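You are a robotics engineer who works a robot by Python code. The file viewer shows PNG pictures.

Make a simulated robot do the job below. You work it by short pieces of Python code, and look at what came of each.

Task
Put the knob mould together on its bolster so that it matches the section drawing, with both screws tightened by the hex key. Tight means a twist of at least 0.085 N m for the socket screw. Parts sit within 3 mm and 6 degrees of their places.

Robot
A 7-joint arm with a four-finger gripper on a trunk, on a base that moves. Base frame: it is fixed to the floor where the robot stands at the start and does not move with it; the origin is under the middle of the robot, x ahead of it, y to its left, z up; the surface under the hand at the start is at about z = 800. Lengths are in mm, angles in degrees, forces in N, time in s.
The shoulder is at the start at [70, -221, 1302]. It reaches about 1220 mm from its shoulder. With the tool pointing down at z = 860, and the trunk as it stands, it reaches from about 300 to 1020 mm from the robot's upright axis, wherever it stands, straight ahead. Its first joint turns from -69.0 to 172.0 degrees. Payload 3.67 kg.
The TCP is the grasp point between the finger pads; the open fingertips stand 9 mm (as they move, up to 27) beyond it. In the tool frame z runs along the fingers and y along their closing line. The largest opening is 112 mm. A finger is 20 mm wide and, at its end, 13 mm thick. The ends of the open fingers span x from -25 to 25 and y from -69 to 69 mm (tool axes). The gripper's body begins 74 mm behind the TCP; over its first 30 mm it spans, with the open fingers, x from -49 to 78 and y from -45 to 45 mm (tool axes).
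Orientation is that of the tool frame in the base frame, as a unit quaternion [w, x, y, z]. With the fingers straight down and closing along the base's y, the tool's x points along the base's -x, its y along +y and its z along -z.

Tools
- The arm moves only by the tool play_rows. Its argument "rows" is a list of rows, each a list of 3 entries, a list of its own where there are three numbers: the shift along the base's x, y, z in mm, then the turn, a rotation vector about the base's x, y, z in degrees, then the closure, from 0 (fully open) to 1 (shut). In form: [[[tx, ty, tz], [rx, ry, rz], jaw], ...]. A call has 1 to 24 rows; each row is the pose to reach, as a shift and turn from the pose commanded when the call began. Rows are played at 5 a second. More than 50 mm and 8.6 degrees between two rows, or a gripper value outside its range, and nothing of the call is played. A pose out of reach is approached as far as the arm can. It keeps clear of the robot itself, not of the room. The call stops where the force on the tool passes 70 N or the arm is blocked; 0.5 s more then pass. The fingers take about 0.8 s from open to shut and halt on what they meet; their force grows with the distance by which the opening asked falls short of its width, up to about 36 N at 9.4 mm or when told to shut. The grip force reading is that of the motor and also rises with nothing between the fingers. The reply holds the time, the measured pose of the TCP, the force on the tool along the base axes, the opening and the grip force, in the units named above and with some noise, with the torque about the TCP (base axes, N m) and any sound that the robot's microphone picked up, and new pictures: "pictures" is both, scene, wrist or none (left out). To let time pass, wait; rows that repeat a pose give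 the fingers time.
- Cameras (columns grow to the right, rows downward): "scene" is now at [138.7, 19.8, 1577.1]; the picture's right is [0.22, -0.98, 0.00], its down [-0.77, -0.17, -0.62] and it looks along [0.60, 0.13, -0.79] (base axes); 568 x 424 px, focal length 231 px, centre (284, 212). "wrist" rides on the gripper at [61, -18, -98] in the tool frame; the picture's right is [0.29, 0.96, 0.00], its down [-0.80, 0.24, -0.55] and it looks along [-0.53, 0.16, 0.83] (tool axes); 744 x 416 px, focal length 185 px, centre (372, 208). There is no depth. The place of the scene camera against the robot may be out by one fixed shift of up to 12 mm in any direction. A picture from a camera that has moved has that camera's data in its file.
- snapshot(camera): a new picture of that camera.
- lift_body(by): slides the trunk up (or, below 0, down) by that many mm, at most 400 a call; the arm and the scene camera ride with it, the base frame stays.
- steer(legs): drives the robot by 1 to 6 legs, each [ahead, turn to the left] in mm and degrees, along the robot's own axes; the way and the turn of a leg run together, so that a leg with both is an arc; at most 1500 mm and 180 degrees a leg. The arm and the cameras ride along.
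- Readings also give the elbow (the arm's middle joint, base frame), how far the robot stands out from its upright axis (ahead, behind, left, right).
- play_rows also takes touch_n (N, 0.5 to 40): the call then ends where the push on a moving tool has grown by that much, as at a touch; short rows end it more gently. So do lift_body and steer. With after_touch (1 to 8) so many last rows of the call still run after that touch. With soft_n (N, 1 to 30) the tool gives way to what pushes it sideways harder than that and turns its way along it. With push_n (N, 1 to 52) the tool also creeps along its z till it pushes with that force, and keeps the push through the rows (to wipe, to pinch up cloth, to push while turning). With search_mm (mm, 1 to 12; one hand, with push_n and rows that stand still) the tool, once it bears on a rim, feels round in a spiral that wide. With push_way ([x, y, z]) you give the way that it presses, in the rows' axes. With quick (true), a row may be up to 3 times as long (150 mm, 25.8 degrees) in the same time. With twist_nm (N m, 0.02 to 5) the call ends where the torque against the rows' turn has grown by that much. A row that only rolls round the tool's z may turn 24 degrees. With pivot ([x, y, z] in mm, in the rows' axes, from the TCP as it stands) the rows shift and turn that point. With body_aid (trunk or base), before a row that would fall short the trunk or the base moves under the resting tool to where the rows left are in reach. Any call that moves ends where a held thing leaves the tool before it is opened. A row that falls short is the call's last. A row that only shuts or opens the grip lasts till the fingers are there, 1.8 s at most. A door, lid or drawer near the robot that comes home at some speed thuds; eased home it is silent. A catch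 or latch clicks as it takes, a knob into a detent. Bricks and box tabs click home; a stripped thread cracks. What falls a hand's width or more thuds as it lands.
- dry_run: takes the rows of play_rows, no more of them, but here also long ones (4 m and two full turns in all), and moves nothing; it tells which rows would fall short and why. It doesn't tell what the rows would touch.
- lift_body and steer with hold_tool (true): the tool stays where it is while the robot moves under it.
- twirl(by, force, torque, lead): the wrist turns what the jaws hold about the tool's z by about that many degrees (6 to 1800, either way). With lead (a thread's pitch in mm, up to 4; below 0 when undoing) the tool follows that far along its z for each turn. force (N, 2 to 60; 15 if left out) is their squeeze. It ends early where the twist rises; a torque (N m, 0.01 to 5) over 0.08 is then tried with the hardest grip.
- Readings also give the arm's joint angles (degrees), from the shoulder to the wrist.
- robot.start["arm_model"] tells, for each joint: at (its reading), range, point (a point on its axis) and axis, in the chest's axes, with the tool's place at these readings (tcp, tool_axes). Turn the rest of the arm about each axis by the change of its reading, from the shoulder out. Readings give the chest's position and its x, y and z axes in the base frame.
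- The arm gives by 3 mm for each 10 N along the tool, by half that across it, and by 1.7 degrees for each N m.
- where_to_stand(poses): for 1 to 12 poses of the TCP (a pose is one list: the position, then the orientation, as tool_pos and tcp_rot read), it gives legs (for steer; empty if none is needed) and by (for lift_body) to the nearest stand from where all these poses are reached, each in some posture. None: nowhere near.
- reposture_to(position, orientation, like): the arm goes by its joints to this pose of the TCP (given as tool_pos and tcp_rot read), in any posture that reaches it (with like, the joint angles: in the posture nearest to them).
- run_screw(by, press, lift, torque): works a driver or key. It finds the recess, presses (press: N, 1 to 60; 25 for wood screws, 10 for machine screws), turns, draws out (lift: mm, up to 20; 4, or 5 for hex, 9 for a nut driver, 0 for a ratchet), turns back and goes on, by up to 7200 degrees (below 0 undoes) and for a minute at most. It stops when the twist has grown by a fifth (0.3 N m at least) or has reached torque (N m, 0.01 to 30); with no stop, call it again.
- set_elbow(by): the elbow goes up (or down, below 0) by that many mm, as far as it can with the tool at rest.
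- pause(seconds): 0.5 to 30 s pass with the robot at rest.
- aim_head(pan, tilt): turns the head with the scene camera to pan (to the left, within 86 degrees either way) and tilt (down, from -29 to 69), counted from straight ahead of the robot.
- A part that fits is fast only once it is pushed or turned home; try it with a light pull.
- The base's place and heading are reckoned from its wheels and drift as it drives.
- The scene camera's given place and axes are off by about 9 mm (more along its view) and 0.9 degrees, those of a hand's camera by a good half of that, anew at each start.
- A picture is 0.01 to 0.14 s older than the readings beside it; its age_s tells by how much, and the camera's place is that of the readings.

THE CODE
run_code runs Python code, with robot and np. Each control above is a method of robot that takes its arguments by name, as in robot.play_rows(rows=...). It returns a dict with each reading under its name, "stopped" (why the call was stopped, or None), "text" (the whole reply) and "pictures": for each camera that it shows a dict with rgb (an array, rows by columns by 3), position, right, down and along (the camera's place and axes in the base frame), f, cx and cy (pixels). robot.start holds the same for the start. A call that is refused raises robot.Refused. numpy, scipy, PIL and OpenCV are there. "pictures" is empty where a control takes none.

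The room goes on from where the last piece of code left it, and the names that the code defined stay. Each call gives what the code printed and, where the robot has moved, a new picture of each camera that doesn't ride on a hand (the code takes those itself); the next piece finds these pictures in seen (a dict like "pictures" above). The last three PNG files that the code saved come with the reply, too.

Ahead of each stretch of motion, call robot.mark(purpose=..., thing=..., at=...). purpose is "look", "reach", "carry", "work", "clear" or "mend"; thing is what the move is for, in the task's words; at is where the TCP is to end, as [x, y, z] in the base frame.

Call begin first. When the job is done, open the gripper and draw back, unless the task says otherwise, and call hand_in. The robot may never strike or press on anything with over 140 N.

Request:
begin()

```text
The code runs in /workdir/runs/start0.
time: 0.0
tool_pos: [449.4, 450.0, 1074.1]
tcp_rot: [0.001, 0.0, 1.0, 0.0]
wrist_force: [0.4, 0.2, -0.8]
torque: [-0.02, 0.03, 0.0]
grip_width: 111.9
grasp_force: 0.2
joint angles: [117.4, -23.5, 69.5, 87.9, -60.2, -62.1, 99.2]
elbow: [489.2, 18.6, 1502.1]
trunk travel left (down, up): [-750.0, 90.0]
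robot x, y, heading: [3.1, -3.2, -0.1]
stands out: [575.0, 280.0, 528.0, 310.0]
chest position: [-0.5, 0.4, 1300.5]
chest axes: [[1.0, 0.0, -0.0002], [0.0, 1.0, -0.0001], [0.0002, 0.0001, 1.0]]
head pan, tilt: [12.5, 51.9]
at 0 s; pictures: scene
```

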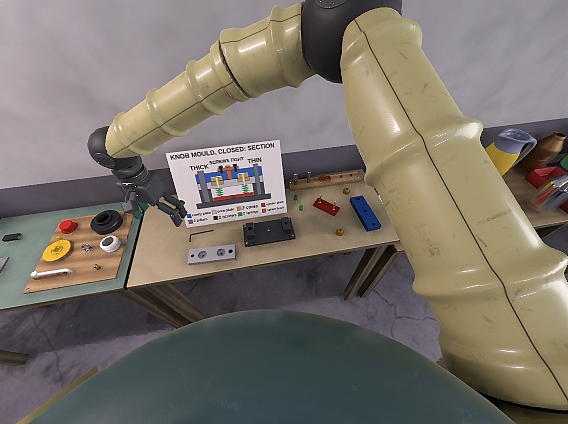

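```python
from PIL import Image
import cv2, json
s=robot.start
print({k:v for k,v in s.items() if k not in('pictures','text')})
p=s['pictures']['scene']
print({k:v for k,v in p.items() if k!='rgb'})
im=Image.fromarray(p['rgb'])
im.crop((150,125,410,295)).resize((1560,1020),Image.BICUBIC).save('a.png')
r=robot.snapshot(camera='wrist')
w=r['pictures']['wrist']
print({k:v for k,v in w.items() if k!='rgb'})
Image.fromarray(w['rgb']).resize((1488,832),Image.BICUBIC).save('b.png')
```

```text
{'stopped': None, 'time': 0.0, 'tool_pos': [449.4, 450.0, 1074.1], 'tcp_rot': [0.001, 0.0, 1.0, 0.0], 'wrist_force': [0.4, 0.2, -0.8], 'torque': [-0.02, 0.03, 0.0], 'grip_width': 111.9, 'grasp_force': 0.2, 'joint angles': [117.4, -23.5, 69.5, 87.9, -60.2, -62.1, 99.2], 'elbow': [489.2, 18.6, 1502.1], 'trunk travel left (down, up)': [-750.0, 90.0], 'robot x, y, heading': [3.1, -3.2, -0.1], 'stands out': [575.0, 280.0, 528.0, 310.0], 'chest position': [-0.5, 0.4, 1300.5], 'chest axes': [[1.0, 0.0, -0.0002], [0.0, 1.0, -0.0001], [0.0002, 0.0001, 1.0]], 'head pan, tilt': [12.5, 51.9], 'arm_model': {'at': [117.42, -23.49, 69.52, 87.94, -60.2, -62.14, 99.17], 'range': [[-66.0, 170.0], [-23.0, 147.0], [-147.0, 147.0], [2.0, 144.0], [-164.0, 164.0], [-115.0, 115.0], [-172.0, 172.0]], 'point': [[69.8, -136.3, 0.1], [69.8, -221.6, 0.1], [196.8, -159.4, 66.0], [486.9, 17.1, 202.1], [495.2, 164.6, 146.5], [449.2, 449.5, -6.0], [449.2, 449.6, -61.0]], 'axis': [[0.0, -1.0, -0.0001], [0.4606, 0.0001, -0.8876], [0.8141, 0.3985, 0.4225], [-0.5553, 0.3208, 0.7673], [-0.1409, 0.873, -0.467], [0.9872, 0.1594, 0.0001], [0.0, 0.0005, -1.0]], 'slides': [False, False, False, False, False, False, False], 'tcp': [449.2, 449.6, -227.5], 'tool_axes': [[-1.0, 0.0, 0.0], [0.0, 1.0, 0.0005], [0.0, 0.0005, -1.0]]}}
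{'position': array([ 138.7,   19.8, 1577.1]), 'right': array([ 0.2172, -0.9761,  0.    ]), 'down': array([-0.7679, -0.1709, -0.6173]), 'along': array([ 0.6026,  0.134 , -0.7867]), 'f': 231.0, 'cx': 284.0, 'cy': 212.0, 'age_s': 0.028}
{'position': array([ 389.9,  432.3, 1171.7]), 'right': array([-0.2884,  0.9575, -0.    ]), 'down': array([0.7968, 0.2401, 0.5545]), 'along': array([ 0.531 ,  0.1599, -0.8322]), 'f': 185.2, 'cx': 372.0, 'cy': 208.0, 'age_s': 0.027}
at 0 s; pictures: a.png, b.png
```

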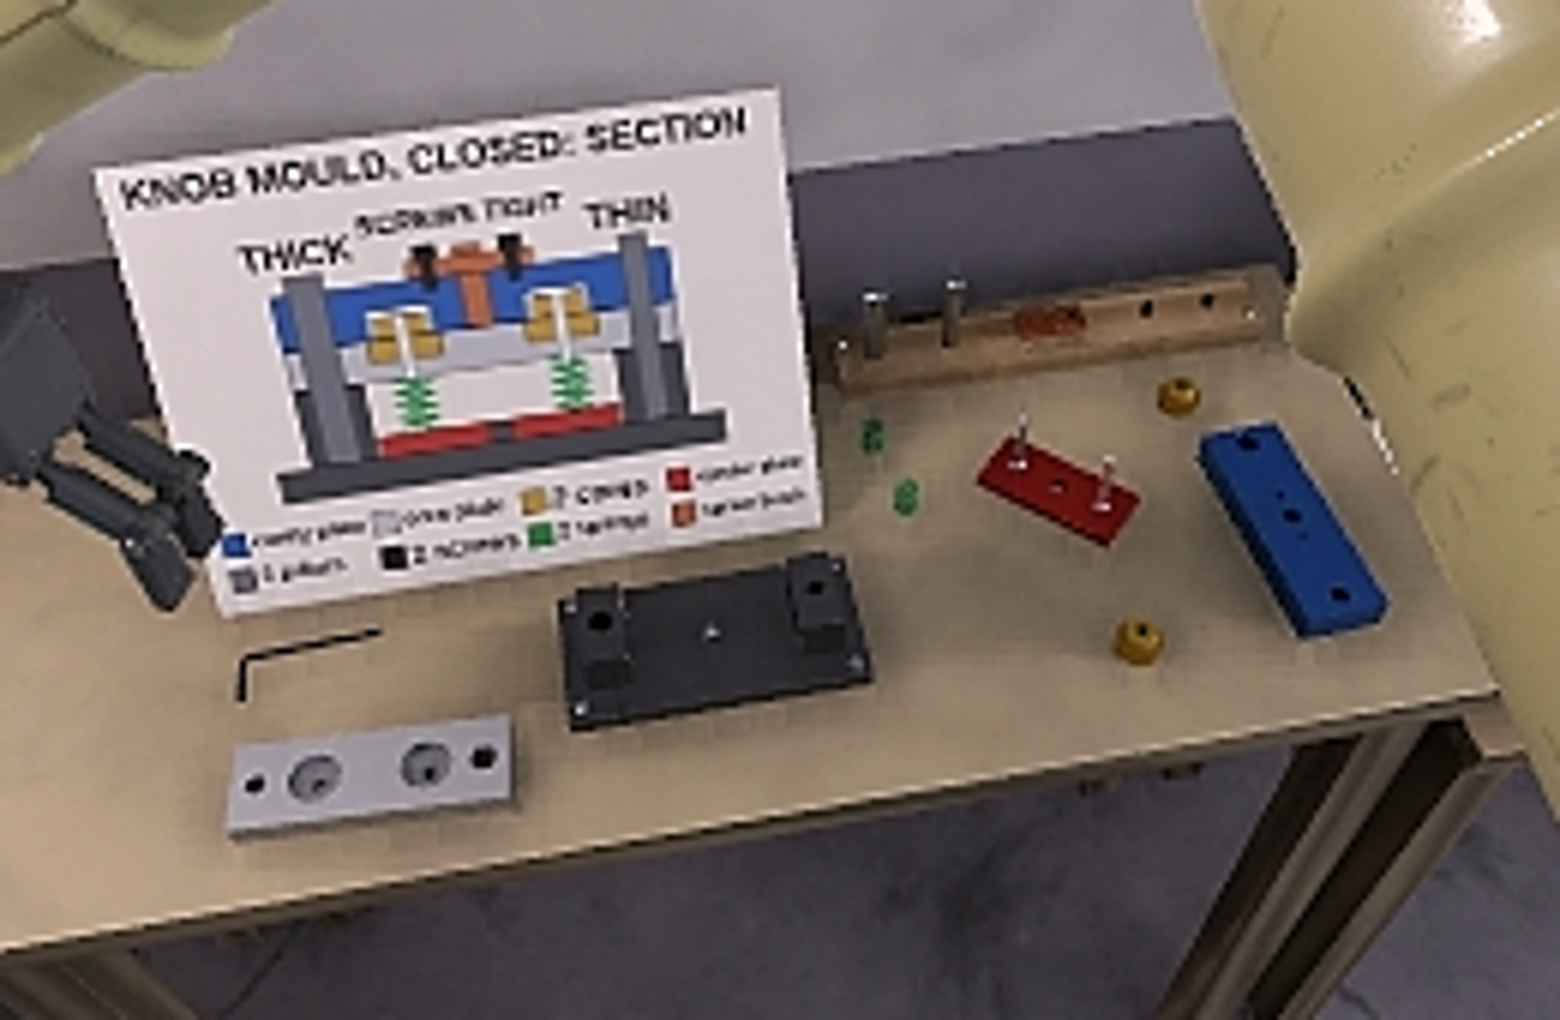

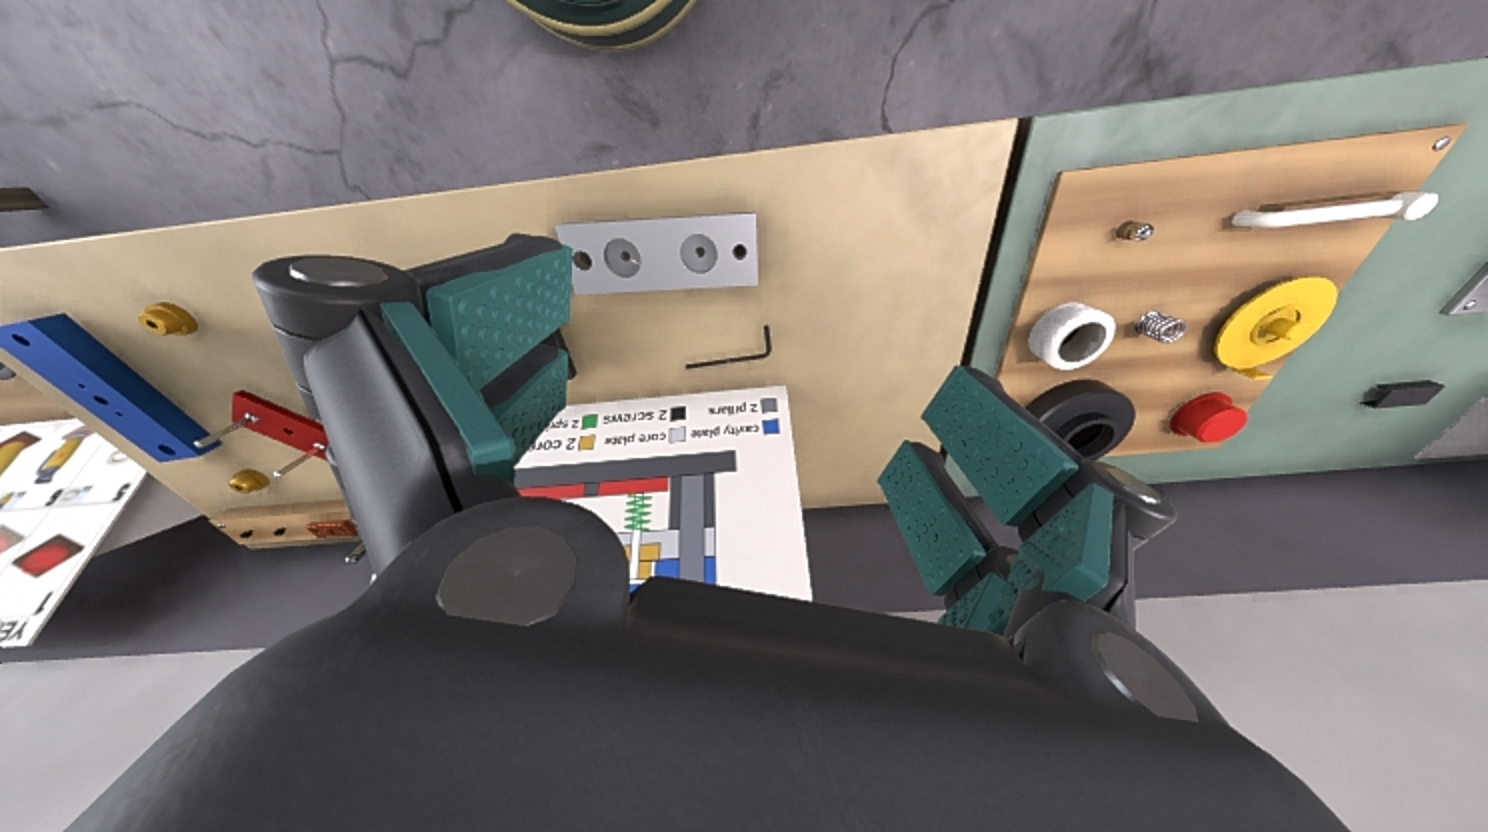

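```python
from scipy.spatial.transform import Rotation as Rot
np.set_printoptions(precision=1,suppress=True,linewidth=150)
def ray(p,u,v):
    d=p['along']+p['right']*(u-p['cx'])/p['f']+p['down']*(v-p['cy'])/p['f']
    return d/np.linalg.norm(d)
def hit(p,u,v,z):
    d=ray(p,u,v); return p['position']+d*(z-p['position'][2])/d[2]
def proj(p,X):
    d=np.asarray(X,float)-p['position']
    z=d@p['along']
    return np.stack([p['cx']+p['f']*(d@p['right'])/z,p['cy']+p['f']*(d@p['down'])/z],-1)
def snap(cam,n=4):
    ps=[robot.snapshot(camera=cam)['pictures'][cam] for i in range(n)]
    q=dict(ps[-1]); q['rgb']=np.mean([x['rgb'].astype(float) for x in ps],0).clip(0,255).astype(np.uint8)
    for k in('position','right','down','along'): q[k]=np.mean([x[k] for x in ps],0)
    return q
from PIL import ImageDraw
def crop(p,box,sc,name,grid=10,pts=None,gamma=1.0):
    a=p['rgb']
    if gamma!=1.0: a=(255*(a/255.)**gamma).astype(np.uint8)
    im=Image.fromarray(a).crop(box).resize(((box[2]-box[0])*sc,(box[3]-box[1])*sc),Image.BICUBIC)
    d=ImageDraw.Draw(im)
    if grid:
        for x in range((box[0]//grid+1)*grid,box[2],grid):
            d.line([((x-box[0])*sc,0),((x-box[0])*sc,8)],fill=(255,255,0)); d.text(((x-box[0])*sc+2,8),str(x),fill=(255,255,0))
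        for y in range((box[1]//grid+1)*grid,box[3],grid):
            d.line([(0,(y-box[1])*sc),(8,(y-box[1])*sc)],fill=(255,255,0)); d.text((10,(y-box[1])*sc-4),str(y),fill=(255,255,0))
    if pts is not None:
        for u,v in pts:
            x,y=(u-box[0])*sc,(v-box[1])*sc
            d.ellipse([x-2,y-2,x+2,y+2],outline=(255,0,255))
    im.save(name)
S0=snap('scene',8); W0=snap('wrist',8)
print(robot.snapshot(camera='scene')['text'])
def c(u,v): return 150+u/6,125+v/6
for n,(u,v,z) in dict(bolFL=(572,730,800),bolFR=(874,682,800),bolBL=(558,600,810),bolBR=(840,553,810),peg=(712,632,815),holeL=(600,621,845),holeR=(815,587,845),
  coreplL=(254,783,818),coreplR=(484,757,818),key_c=(243,660,802),key_l=(381,632,802),key_s=(241,700,802),spr1=(872,445,800),spr2=(905,508,800),ej=(1059,487,808),core1=(1178,398,808),core2=(1138,643,808),
  cav1=(1248,441,820),cav2=(1339,594,820),pil1=(874,352,820),pil2=(950,340,820),bush=(1050,322,825),sc1=(1147,308,825),sc2=(1207,300,825),drawL=(224,617,800),drawR=(822,524,800),edge1=(0,950,800),edge2=(1490,690,800)).items():
    print(n,hit(S0,*c(u,v),z))
crop(S0,(160,135,300,235),10,'a.png')
crop(W0,(240,90,420,310),6,'b.png')
```

```text
taken
bolFL [537.3 259.9 800. ]
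bolFR [614.2  78.6 800. ]
bolBL [625.1 297.7 810. ]
bolBR [705.1 120.2 810. ]
peg [619.5 188.7 815. ]
holeL [593.2 253.7 845. ]
holeR [648.8 125.9 845. ]
coreplL [451.3 431.  818. ]
coreplR [498.3 301.2 818. ]
key_c [539.2 487.8 802. ]
key_l [579.6 407.8 802. ]
key_s [510.8 475.  802. ]
spr1 [816.1 118.5 800. ]
spr2 [762.2  84.1 800. ]
ej [798.9 -21.4 808. ]
core1 [ 906.2 -100.2  808. ]
core2 [676.6 -86.5 808. ]
cav1 [ 861.9 -150.4  820. ]
cav2 [ 736.6 -212.9  820. ]
pil1 [892.4 132.3 820. ]
pil2 [918.   77.3 820. ]
bush [949.4   4.1 825. ]
sc1 [981.7 -68.5 825. ]
sc2 [1001.2 -114.1  825. ]
drawL [569.  517.3 800. ]
drawR [735.  139.3 800. ]
edge1 [329.1 534.6 800. ]
edge2 [ 695.3 -313.8  800. ]
at 0 s; pictures: a.png, b.png
```

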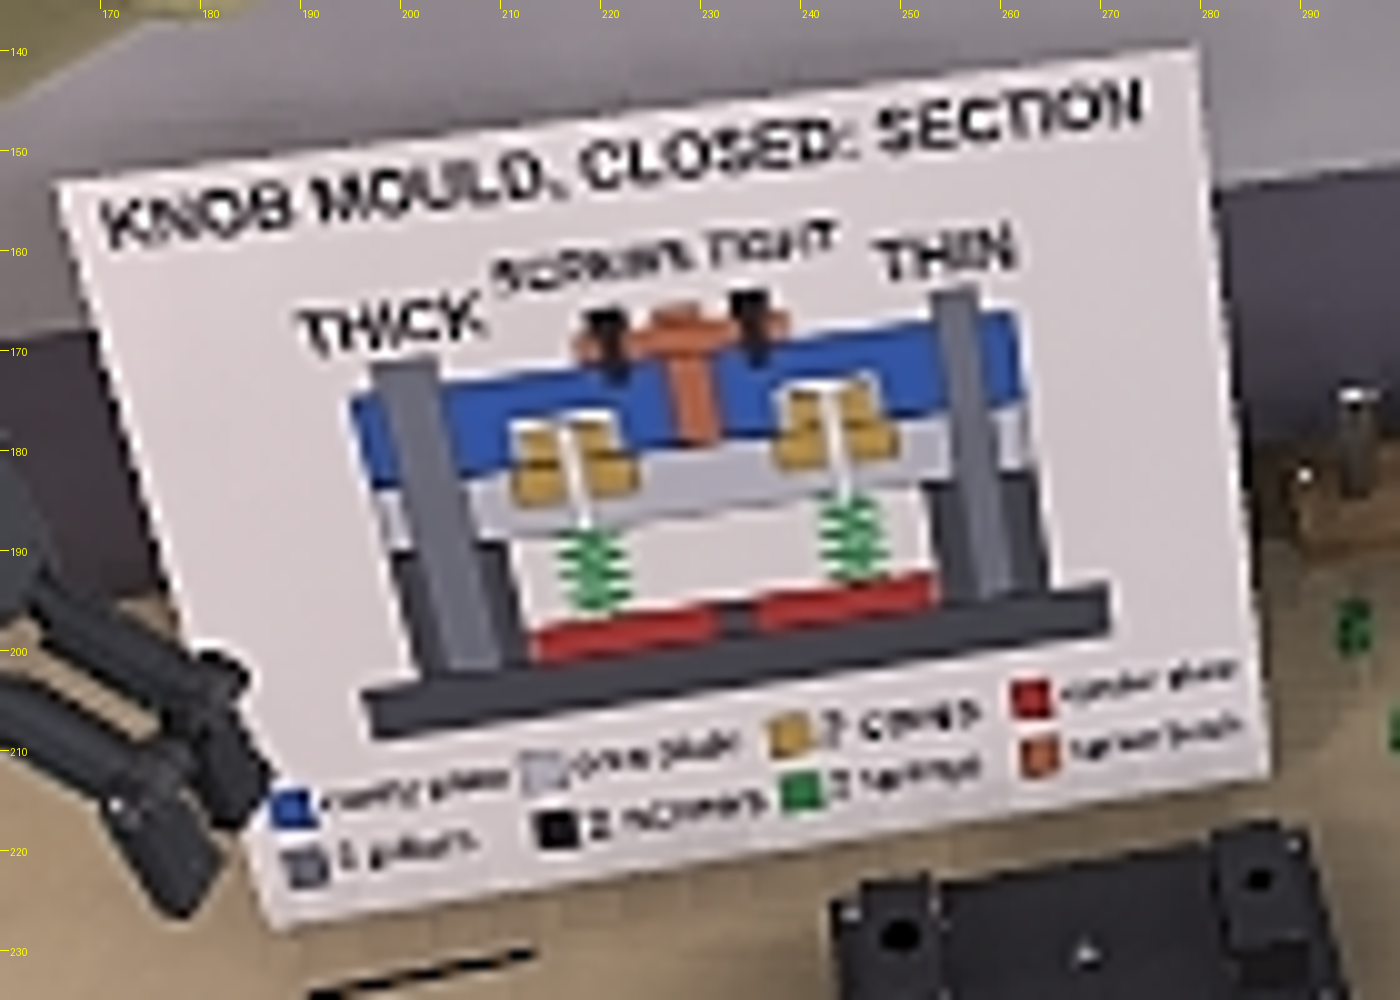

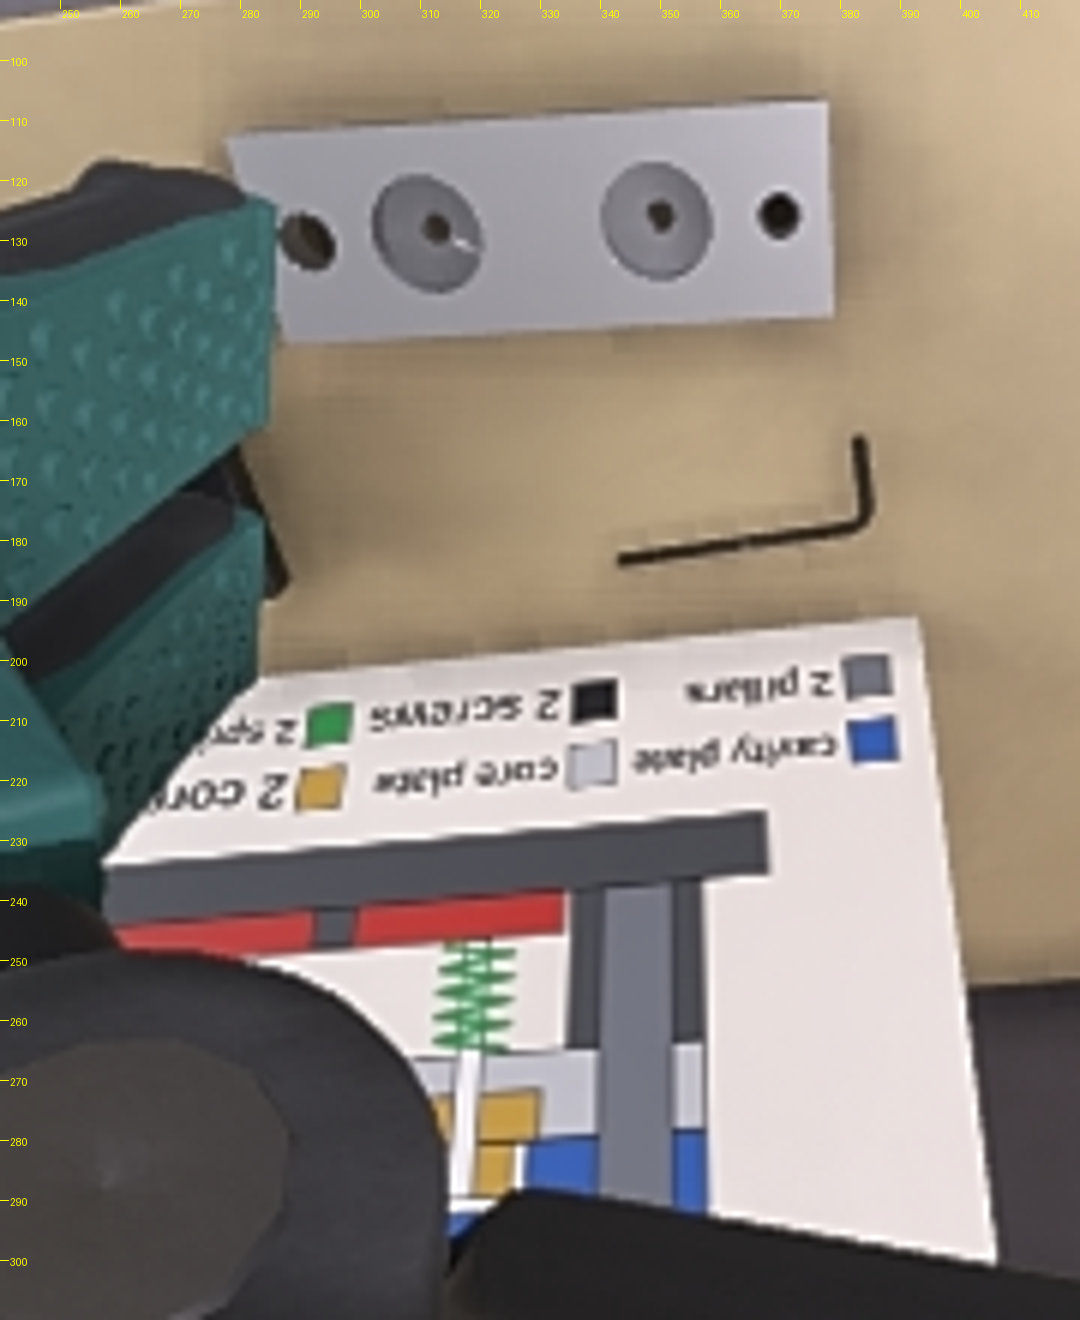

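```python
crop(W0,(420,170,600,330),7,'a.png',gamma=0.7)
crop(W0,(170,105,310,260),7,'b.png',gamma=0.7)
crop(S0,(80,115,200,235),9,'c.png',gamma=0.6)
def quat(R):
    q=Rot.from_matrix(R).as_quat(); return [q[3],q[0],q[1],q[2]]
def mat(q): return Rot.from_quat([q[1],q[2],q[3],q[0]]).as_matrix()
R0=np.diag([-1.,1,-1])
def Rz(a): return Rot.from_euler('z',a,degrees=True).as_matrix()
def Ryaw(a): return Rz(a)@R0
for n,P in dict(sc2=[1001,-114,830],bol=[620,190,830],bolhi=[620,190,1000],cp=[475,366,812],key=[560,450,808],cav=[800,-180,815],pil=[892,132,860]).items():
    out=[]
    for a in (-157,-112,-67,-22,23,68,113,158):
        r=robot.where_to_stand(poses=[P+quat(Ryaw(a))])
        out.append((a,r.get('legs'),r.get('by')))
    print(n,out)
print(r)
```

```text
sc2 [(-157, [[150.0, 0.0]], -100.0), (-112, [[150.0, 0.0]], -100.0), (-67, [[150.0, 0.0]], -100.0), (-22, [[150.0, 0.0]], -100.0), (23, [[150.0, 0.0]], -100.0), (68, [[150.0, 0.0]], -100.0), (113, [[150.0, 0.0]], -100.0), (158, [[150.0, 0.0]], -100.0)]
bol [(-157, [], 0.0), (-112, [], 0.0), (-67, [], 0.0), (-22, [], 0.0), (23, [], 0.0), (68, [], 0.0), (113, [], 0.0), (158, [], 0.0)]
bolhi [(-157, [], 0.0), (-112, [], 0.0), (-67, [], 0.0), (-22, [], 0.0), (23, [], 0.0), (68, [], 0.0), (113, [], 0.0), (158, [], 0.0)]
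cp [(-157, [], 0.0), (-112, [], 0.0), (-67, [], 0.0), (-22, [], 0.0), (23, [], 0.0), (68, [], 0.0), (113, [], 0.0), (158, [], 0.0)]
key [(-157, [[0.0, 45.0], [106.1, 0.0], [0.0, -45.0]], 0.0), (-112, [[0.0, 45.0], [106.1, 0.0], [0.0, -45.0]], 0.0), (-67, [[0.0, 45.0], [106.1, 0.0], [0.0, -45.0]], 0.0), (-22, [[0.0, 45.0], [106.1, 0.0], [0.0, -45.0]], 0.0), (23, [[0.0, 45.0], [106.1, 0.0], [0.0, -45.0]], 0.0), (68, [[0.0, 45.0], [106.1, 0.0], [0.0, -45.0]], 0.0), (113, [[0.0, 45.0], [106.1, 0.0], [0.0, -45.0]], 0.0), (158, [[0.0, 45.0], [106.1, 0.0], [0.0, -45.0]], 0.0)]
cav [(-157, [], 0.0), (-112, [], 0.0), (-67, [], 0.0), (-22, [], 0.0), (23, [], 0.0), (68, [], 0.0), (113, [], 0.0), (158, [], 0.0)]
pil [(-157, [[150.0, 0.0]], 0.0), (-112, [[150.0, 0.0]], 0.0), (-67, [[150.0, 0.0]], 0.0), (-22, [[150.0, 0.0]], 0.0), (23, [[150.0, 0.0]], 0.0), (68, [[150.0, 0.0]], 0.0), (113, [[150.0, 0.0]], 0.0), (158, [[150.0, 0.0]], 0.0)]
{'stopped': None, 'text': 'legs: [[150.0, 0.0]]\nby: 0.0', 'legs': [[150.0, 0.0]], 'by': 0.0, 'pictures': {}}
at 0 s; pictures: scene, a.png, b.png, c.png
```

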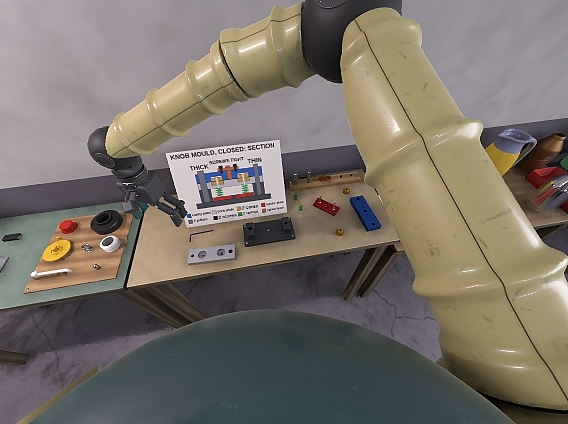

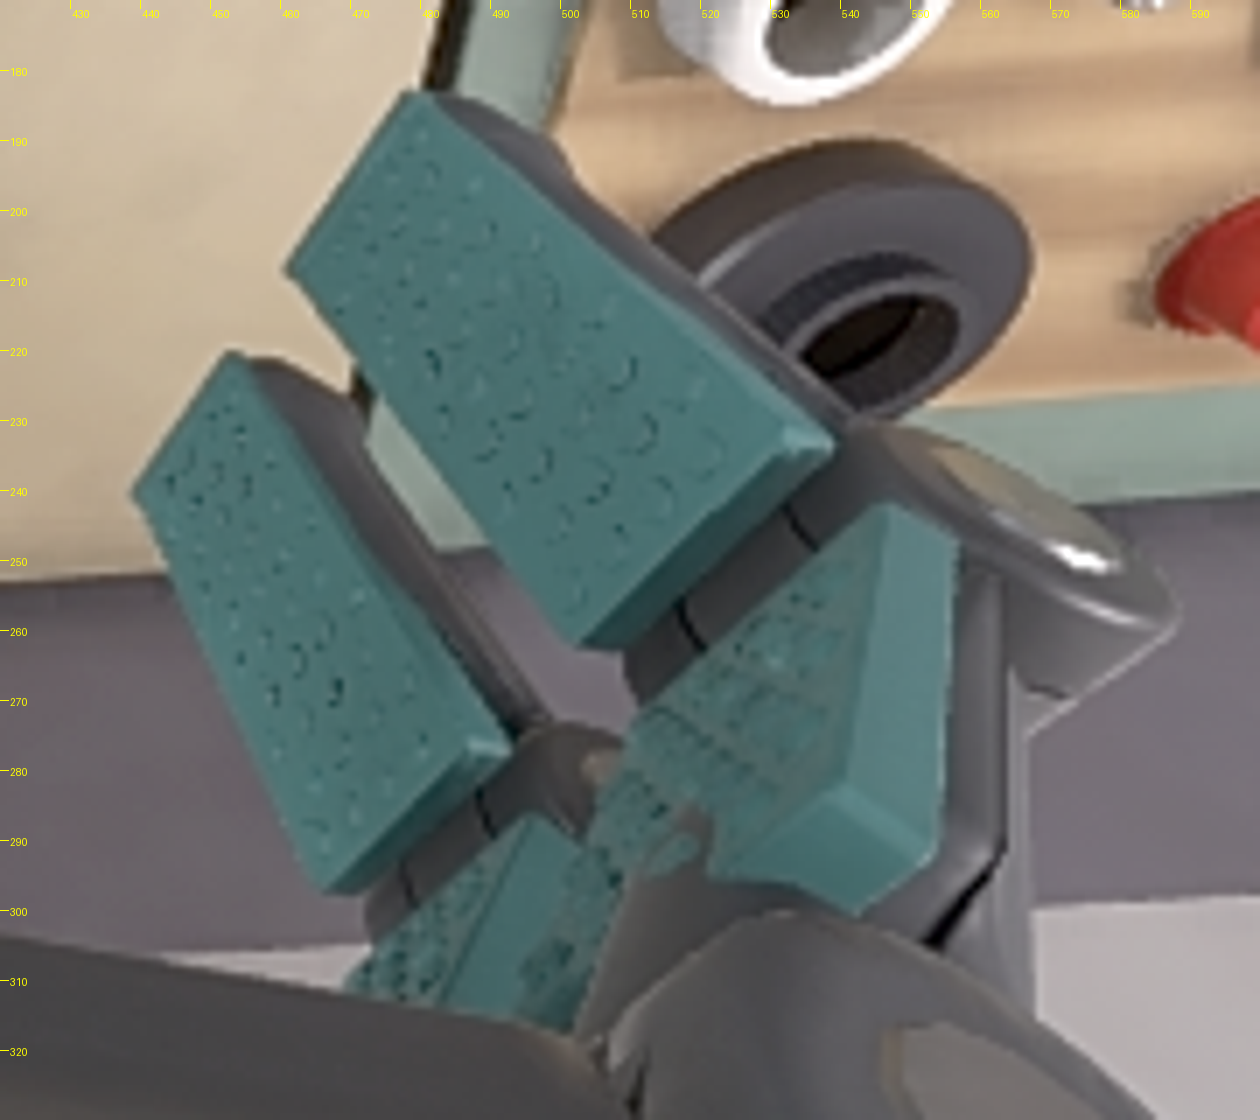

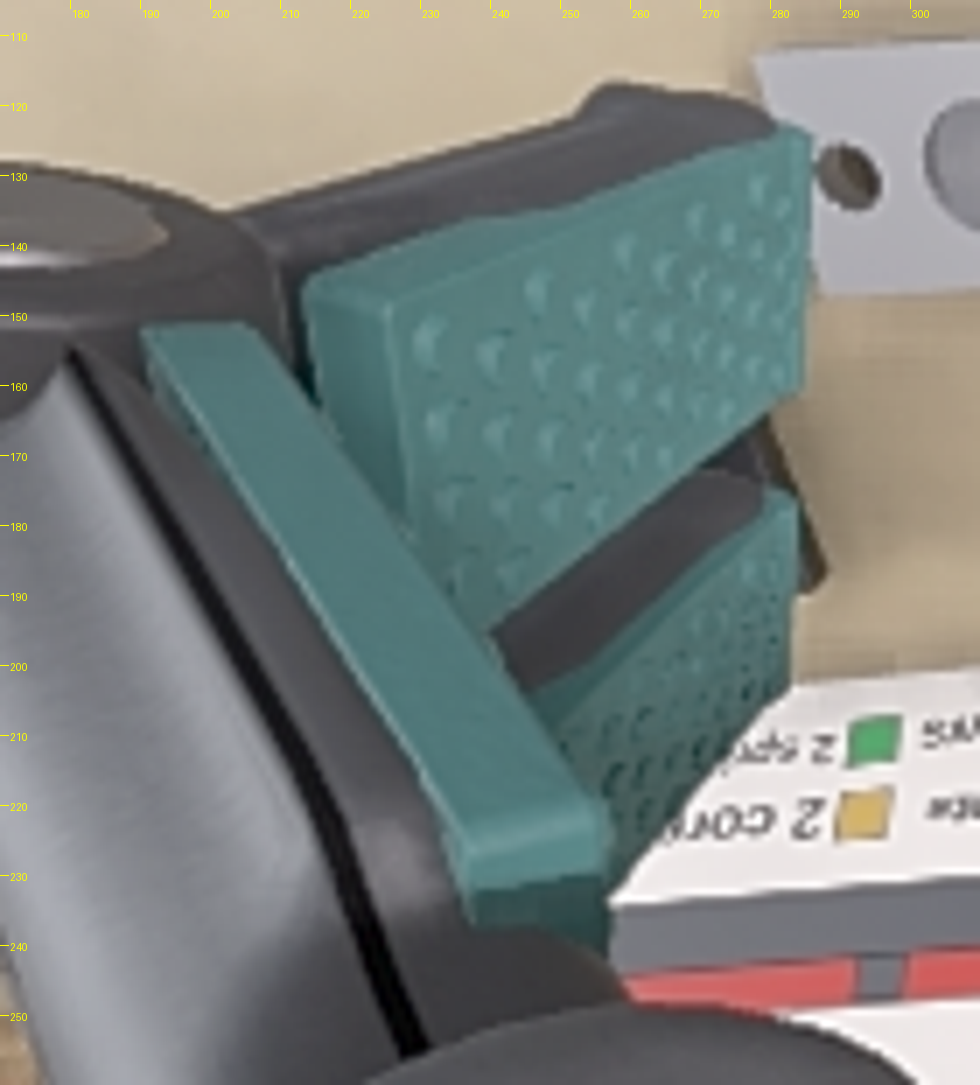

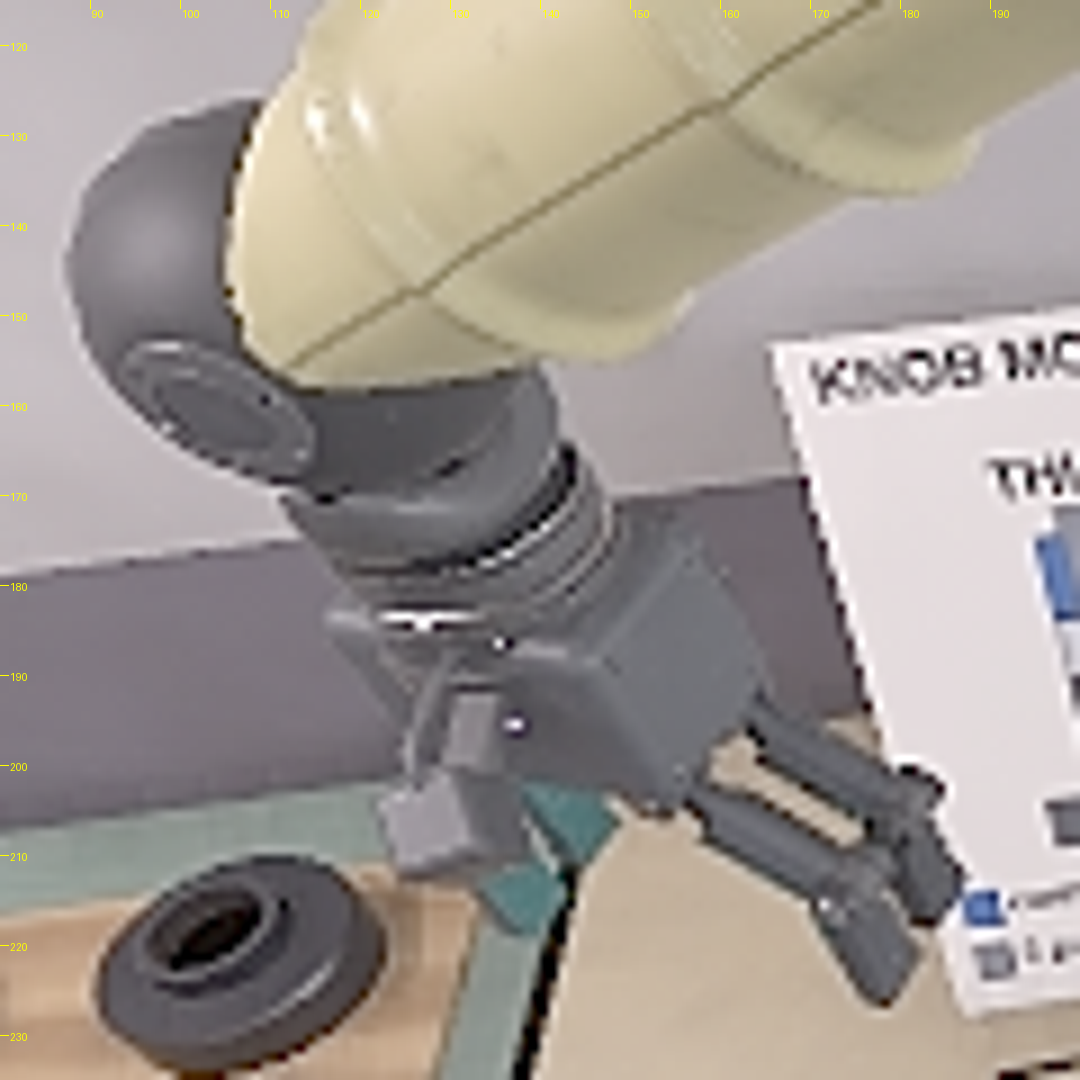

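```python
Tp=np.array(s['tool_pos']);TR=mat(s['tcp_rot'])
def totool(p,Tp,TR):
    q=dict(p); q['position']=TR.T@(p['position']-Tp)
    for k in('right','down','along'): q[k]=TR.T@p[k]
    return q
Wt=totool(W0,Tp,TR)
np.set_printoptions(precision=3)
print({k:Wt[k] for k in('position','right','down','along')})
np.set_printoptions(precision=1)
for y,pts in ((56,[(478.3,183),(460.5,208),(532,233),(502,262),(452.5,220.3),(438.7,240),(487,276.5),(466.5,297.5)]),(-56,[(285.5,124),(284.7,160),(225.5,148.5),(283.8,176),(282.7,203)])):
    for u,v in pts:
        d=ray(Wt,u,v); print((u,v),Wt['position']+d*(y-Wt['position'][1])/d[1])
poses=[P+quat(Ryaw(23)) for P in ([1001,-114,830],[620,190,830],[620,190,1050],[475,366,812],[560,450,808],[800,-180,815],[892,132,860],[892,132,980],[1001,-114,950])]
print(robot.where_to_stand(poses=poses)['text'])
def dry(P,R,P0=Tp,R0_=TR):
    return robot.dry_run(rows=[[list(map(float,np.array(P)-P0)),list(map(float,Rot.from_matrix(R@R0_.T).as_rotvec(degrees=True))),0]])['text']
for P in ([1001,-114,830],[1001,-114,930],[560,450,808],[892,132,860],[892,132,980],[475,366,812],[620,190,830]):
    print(P,dry(P,Ryaw(23)))
```

```text
{'position': array([ 59.305, -17.7  , -97.719]), 'right': array([ 0.288,  0.957, -0.001]), 'down': array([-0.798,  0.24 , -0.553]), 'along': array([-0.529,  0.16 ,  0.833])}
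(478.3, 183) [31.4 56.   1.1]
(460.5, 208) [12.6 56.   1.7]
(532, 233) [ 31.3  56.  -42.9]
(502, 262) [ 13.6  56.  -42.8]
(452.5, 220.3) [ 2.4 56.   1.4]
(438.7, 240) [-16.7  56.    1.8]
(487, 276.5) [  2.9  56.  -42.8]
(466.5, 297.5) [-14.7  56.  -43.2]
(285.5, 124) [ 30.1 -56.    7.1]
(284.7, 160) [  9.7 -56.    8.1]
(225.5, 148.5) [ 30.9 -56.  -40.3]
(283.8, 176) [ -0.7 -56.    7.7]
(282.7, 203) [-21.1 -56.    7.7]
legs: [[150.0, 0.0]]
by: 0.0
[1001, -114, 830] every row is in reach
[1001, -114, 930] every row is in reach
[560, 450, 808] every row is in reach
[892, 132, 860] every row is in reach
[892, 132, 980] every row is in reach
[475, 366, 812] every row is in reach
[620, 190, 830] every row is in reach
at 0 s; pictures: scene
```

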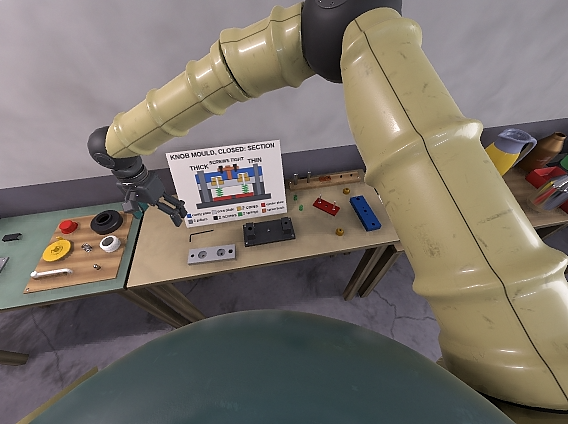

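```python
robot.mark(purpose='reach',thing='ejector plate',at=[449,450,1074])
r=robot.steer(legs=[[110,15]],hold_tool=True)
print(r['text'])
last=r
S1=snap('scene',8); W1=snap('wrist',8)
print({k:v for k,v in S1.items() if k!='rgb'})
crop(S1,(170,130,450,330),5,'a.png')
Image.fromarray(W1['rgb']).resize((1488,832),Image.BICUBIC).save('b.png')
```

```text
time: 3.2
tool_pos: [446.7, 450.5, 1074.3]
tcp_rot: [0.001, -0.002, 1.0, 0.001]
wrist_force: [-0.6, -1.4, -0.5]
torque: [0.0, -0.01, -0.03]
grip_width: 111.9
grasp_force: 0.0
joint angles: [123.5, -13.8, 65.7, 105.3, -61.1, -54.0, 117.4]
elbow: [602.6, 79.9, 1565.2]
trunk travel left (down, up): [-750.0, 90.0]
robot x, y, heading: [104.4, 13.4, 15.4]
stands out: [581.0, 280.0, 413.0, 303.0]
chest position: [107.4, 13.6, 1302.0]
chest axes: [[0.9645, 0.2642, 0.0], [-0.2642, 0.9645, 0.0], [0.0001, 0.0, 1.0]]
head pan, tilt: [12.5, 51.9]
{'position': array([ 236.2,   69.4, 1577.2]), 'right': array([ 0.5, -0.9,  0. ]), 'down': array([-0.7, -0.4, -0.6]), 'along': array([ 0.5,  0.3, -0.8]), 'f': 231.0, 'cx': 284.0, 'cy': 212.0, 'age_s': 0.024}
at 3 s; pictures: scene, a.png, b.png
```

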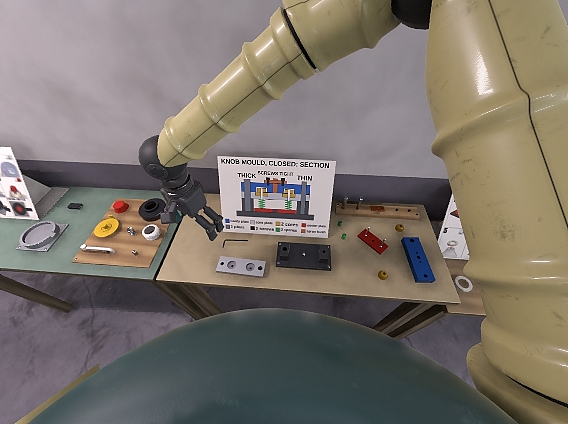

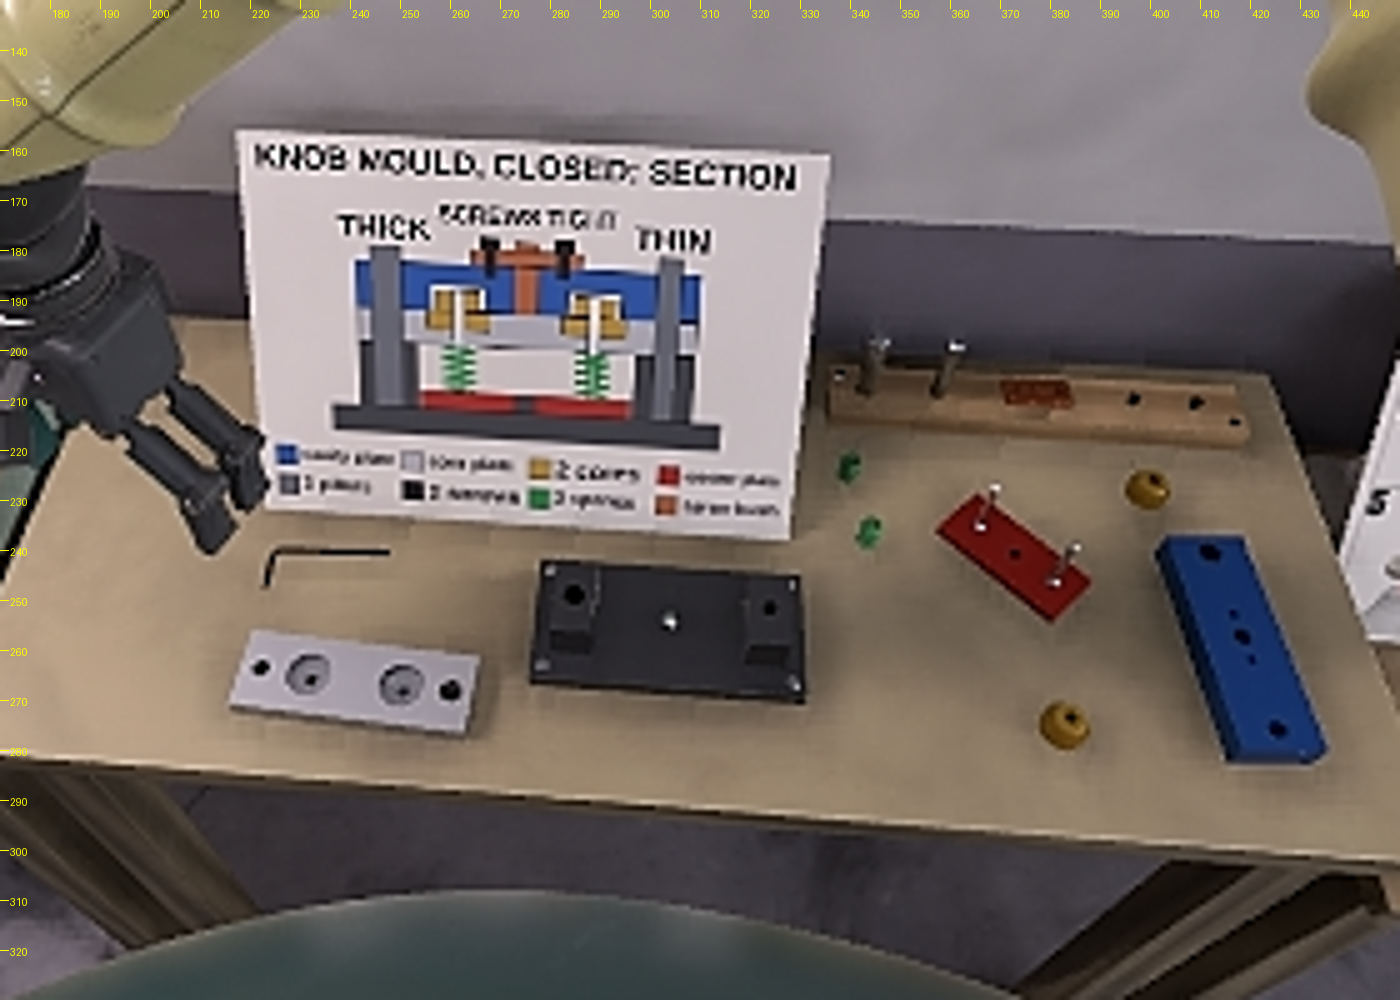

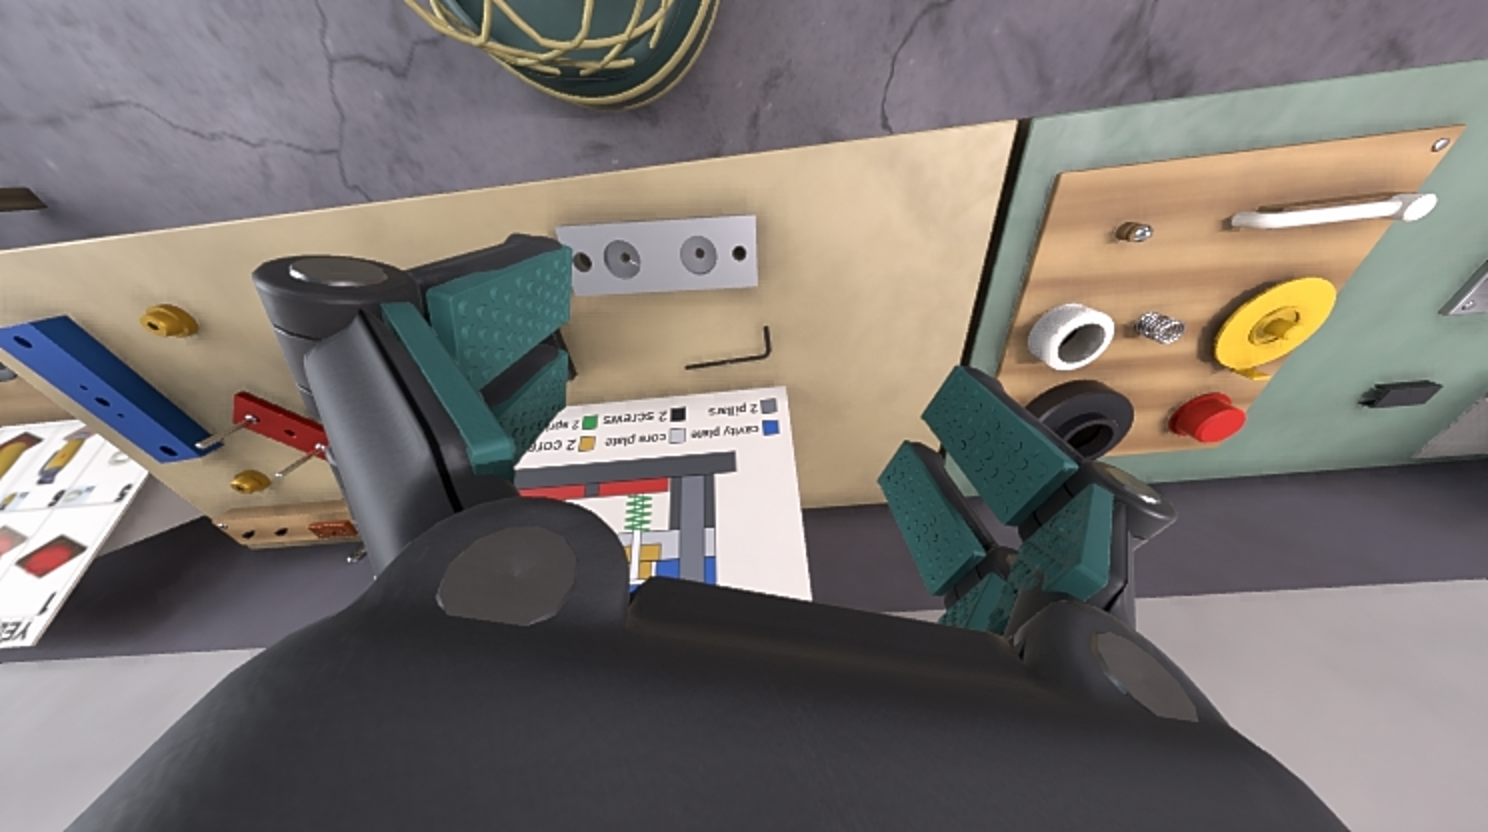

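```python
np.set_printoptions(precision=3)
for i in range(4):
    x=robot.snapshot(camera='wrist'); p=x['pictures']['wrist']; print(p['position'],p['right'],p['along'])
print(x.keys())
np.set_printoptions(precision=1)
def c(u,v): return 170+u/5,130+v/5
E={}
for n,(u,v,z) in dict(bolFL=(530,680,810),bolFR=(806,697,810),bolBL=(541,560,810),bolBR=(801,575,810),peg=(670,620,815),holeL=(574,595,845),holeR=(769,607,845),
  coreplL=(261,667,815),coreplR=(450,690,815),key_c=(274,552,802),key_l=(390,552,802),key_s=(266,587,802),spr1=(848,474,800),spr2=(866,540,800),ej=(1015,553,808),ejA=(980,526,808),ejB=(1055,582,808),core1=(1147,490,808),core2=(1063,725,808),
  cav1=(1210,552,822),cav2=(1278,729,822),pil1=(869,390,820),pil2=(941,394,820),bush=(1037,393,825),sc1=(1133,398,825),sc2=(1196,402,825),drawL=(266,508,800),drawR=(790,540,800)).items():
    E[n]=hit(S1,*c(u,v),z); print(n,E[n])
d=E['ejA']-E['ejB'];print(np.degrees(np.arctan2(d[1],d[0])),np.linalg.norm(d))
d=E['holeL']-E['holeR'];print(np.degrees(np.arctan2(d[1],d[0])),np.linalg.norm(d))
def tri(obs):
    A=np.zeros((3,3));b=np.zeros(3)
    for p,u,v in obs:
        d=ray(p,u,v);M=np.eye(3)-np.outer(d,d);A+=M;b+=M@p['position']
    return np.linalg.solve(A,b)
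print('top L',tri([(S0,165.5,153.3),(S1,*c(235,130))]),'top R',tri([(S0,279.8,139.5),(S1,*c(830,155))]))
print('bot L',tri([(S0,187.3,227.8),(S1,*c(266,508))]),'bot R',tri([(S0,287.2,212.4),(S1,*c(790,540))]))
```

```text
[ 385.1  431.9 1171.3] [-0.291  0.957  0.002] [ 0.532  0.164 -0.831]
[ 385.1  431.9 1171.3] [-0.291  0.957  0.002] [ 0.532  0.164 -0.831]
[ 385.1  431.9 1171.3] [-0.291  0.957  0.002] [ 0.532  0.164 -0.831]
[ 385.1  431.9 1171.3] [-0.291  0.957  0.002] [ 0.532  0.164 -0.831]
dict_keys(['stopped', 'text', 'taken', 'pictures'])
bolFL [538.8 261.7 810. ]
bolFR [618.6  83.  810. ]
bolBL [629.1 302.2 810. ]
bolBR [709.8 121.4 810. ]
peg [626.2 192.5 815. ]
holeL [596.8 256.8 845. ]
holeR [653.1 129.8 845. ]
coreplL [455.7 435.1 815. ]
coreplR [503.8 306.6 815. ]
key_c [542.4 491.8 802. ]
key_l [584.5 412.  802. ]
key_s [514.5 478.4 802. ]
spr1 [823.1 121.9 800. ]
spr2 [769.4  88.1 800. ]
ej [806.5 -17.5 808. ]
ejA [818.1  13.1 808. ]
ejB [795.3 -50.9 808. ]
core1 [914.3 -96.2 808. ]
core2 [683.8 -82.9 808. ]
cav1 [ 866.  -146.4  822. ]
cav2 [ 741.4 -210.6  822. ]
pil1 [898.7 133.9 820. ]
pil2 [922.9  78.8 820. ]
bush [957.   8. 825.]
sc1 [989.1 -64.2 825. ]
sc2 [1009.2 -111.4  825. ]
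drawL [573.3 523.4 800. ]
drawR [741.5 141.  800. ]
70.391046641471 67.88627127029598
113.88296827532768 138.9142366458098
top L [ 724.5  601.4 1039.8] top R [ 931.5  215.3 1016.3]
bot L [591.6 545.7 758.8] bot R [776.2 146.2 746.3]
at 3 s; pictures: none, as the robot has not moved
```

```python
from scipy.spatial.transform import Slerp
CMD={'P':np.array(last['tool_pos'],float),'R':mat(last['tcp_rot']),'j':0.0}
LOG=[]
def brief(r):
    print('t',r['time'],'pos',r['tool_pos'],'cmd',CMD['P'],'rerr',np.round(Rot.from_matrix(mat(r['tcp_rot'])@CMD['R'].T).as_rotvec(degrees=True),2).tolist(),'F',r['wrist_force'],'T',r['torque'],'w',r['grip_width'],'gf',r['grasp_force'],'q',r['joint angles'],'stop',r['stopped'])
    known=('time','tool_pos','tcp_rot','wrist_force','torque','grip_width','grasp_force','joint angles','elbow','trunk travel','robot x','stands out','chest','head pan')
    for l in r['text'].split('\n'):
        if not l.startswith(known): print('   >',l)
def mkrows(wps,step=40,astep=7.5,smooth=True,ease=True):
    # wps: list of (P,R,jaw); None keeps the former value
    Ps=[CMD['P']];Rs=[CMD['R']];Js=[CMD['j']]
    for P,R,j in wps:
        Ps.append(Ps[-1] if P is None else np.array(P,float));Rs.append(Rs[-1] if R is None else R);Js.append(Js[-1] if j is None else j)
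    t=[0]
    for i in range(1,len(Ps)):
        t.append(t[-1]+max(np.linalg.norm(Ps[i]-Ps[i-1])/step,np.degrees(Rot.from_matrix(Rs[i]@Rs[i-1].T).magnitude())/astep,abs(Js[i]-Js[i-1])*4,1e-3))
    T=t[-1]
    if ease and T>2.5:
        n=int(np.ceil(T+1.0)); w=np.ones(n); w[0]=0.55; w[-1]=0.45
    else:
        n=int(np.ceil(T-1e-6)); w=np.ones(max(n,1))
    ts=np.minimum(np.cumsum(w)/w.sum()*T,T)
    sl=Slerp(t,Rot.from_matrix(Rs)); Ps=np.array(Ps)
    return [(np.array([np.interp(x,t,Ps[:,k]) for k in range(3)]),sl(x).as_matrix(),float(np.interp(x,t,Js))) for x in ts]
def rel(poses):
    out=[];prev=np.zeros(3)
    for P,R,j in poses:
        rv=Rot.from_matrix(R@CMD['R'].T).as_rotvec(degrees=True)
        n=np.linalg.norm(rv)
        if n>1e-6:
            alt=rv-rv/n*360
            if np.linalg.norm(alt-prev)<np.linalg.norm(rv-prev): rv=alt
        prev=rv
        out.append([[float(x) for x in P-CMD['P']],[float(x) for x in rv],float(j)])
    return out
def play(poses,quiet=False,**kw):
    global last
    for i in range(0,len(poses),24):
        ch=poses[i:i+24]
        r=robot.play_rows(rows=rel(ch),**kw); last=r
        if r['stopped'] or 'push_n' in kw or 'soft_n' in kw:
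            CMD['P']=np.array(r['tool_pos'],float); CMD['j']=ch[-1][2]
            if np.degrees(Rot.from_matrix(ch[-1][1]@CMD['R'].T).magnitude())>0.01 or 'soft_n' in kw: CMD['R']=mat(r['tcp_rot'])
            LOG.append((None,r)); break
        CMD['P'],CMD['R'],CMD['j']=ch[-1][0].copy(),ch[-1][1].copy(),ch[-1][2]
        LOG.append((dict(CMD),r))
    if not quiet: brief(r)
    return r
def go(*wps,step=40,astep=7.5,**kw): return play(mkrows(wps,step,astep),**kw)
def dryw(*wps):
    ps=[];P,R,j=CMD['P'],CMD['R'],CMD['j']
    for a,b,c_ in wps:
        P=P if a is None else np.array(a,float);R=R if b is None else b;ps.append((P,R,j))
    return robot.dry_run(rows=rel(ps))['text']
V={}
def look(name,save=None):
    p=snap('wrist',6); p['cmd']=dict(CMD); p['tp']=np.array(last['tool_pos']); p['tr']=mat(last['tcp_rot']); p['w']=last['grip_width']; V[name]=p
    if save: Image.fromarray(p['rgb']).resize((1488,832),Image.BICUBIC).save(save)
    return p
look('v1')
print(dryw(([560,310,1000],Ryaw(25),0),([655,195,965],Ryaw(48),0),([806,-17,830],Ryaw(70),0),([626,192,900],Ryaw(113),0)))
robot.mark(purpose='reach',thing='ejector plate',at=[806,-17,828])
go(([560,315,1000],Ryaw(25),0.1)); look('v2','a.png')
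go(([660,200,965],Ryaw(48),0.2)); look('v3','b.png')
go(([752,70,940],Ryaw(66),0.3)); look('v4','c.png')
for k,p in V.items(): print(k,p['cmd']['R'].T@(p['position']-p['cmd']['P']),p['tr'].T@(p['position']-p['tp']))
```

```text
every row is in reach
t 4.8 pos [559.7, 314.9, 999.4] cmd [ 560.  315. 1000.] rerr [0.25, -0.06, -0.04] F [-0.5, -0.2, -0.2] T [0.03, -0.01, 0.0] w 100.8 gf 0.1 q [117.8, 1.2, 55.1, 115.3, -74.3, -49.2, 89.8] stop None
   > joints allow a turn about the tool's z of: [100.0, -260.0]
t 6.3 pos [658.3, 199.5, 965.9] cmd [660. 200. 965.] rerr [-0.05, 0.1, 0.05] F [-0.4, -0.6, 0.0] T [0.01, 0.0, 0.01] w 90.5 gf 0.0 q [115.1, 15.4, 47.9, 117.5, -80.6, -49.2, 56.6] stop None
   > joints allow a turn about the tool's z of: [160.0, -230.0]
t 8.0 pos [751.7, 69.8, 940.4] cmd [752.  70. 940.] rerr [0.13, 0.22, 0.01] F [-0.3, 0.5, -0.2] T [-0.01, -0.01, 0.0] w 78.7 gf 0.2 q [114.7, 29.9, 41.1, 116.1, -83.3, -49.2, 23.3] stop None
   > joints allow a turn about the tool's z of: [240.0, -190.0]
v1 [ 61.5 -18.2 -97.2] [ 61.5 -18.2 -97.2]
v2 [ 61.3 -18.4 -97.3] [ 60.7 -18.1 -98.1]
v3 [ 62.4 -18.4 -97.2] [ 61.1 -19.2 -96.2]
v4 [ 60.8 -19.  -98.7] [ 60.5 -18.7 -98.4]
at 8 s; pictures: scene, a.png, b.png, c.png
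```

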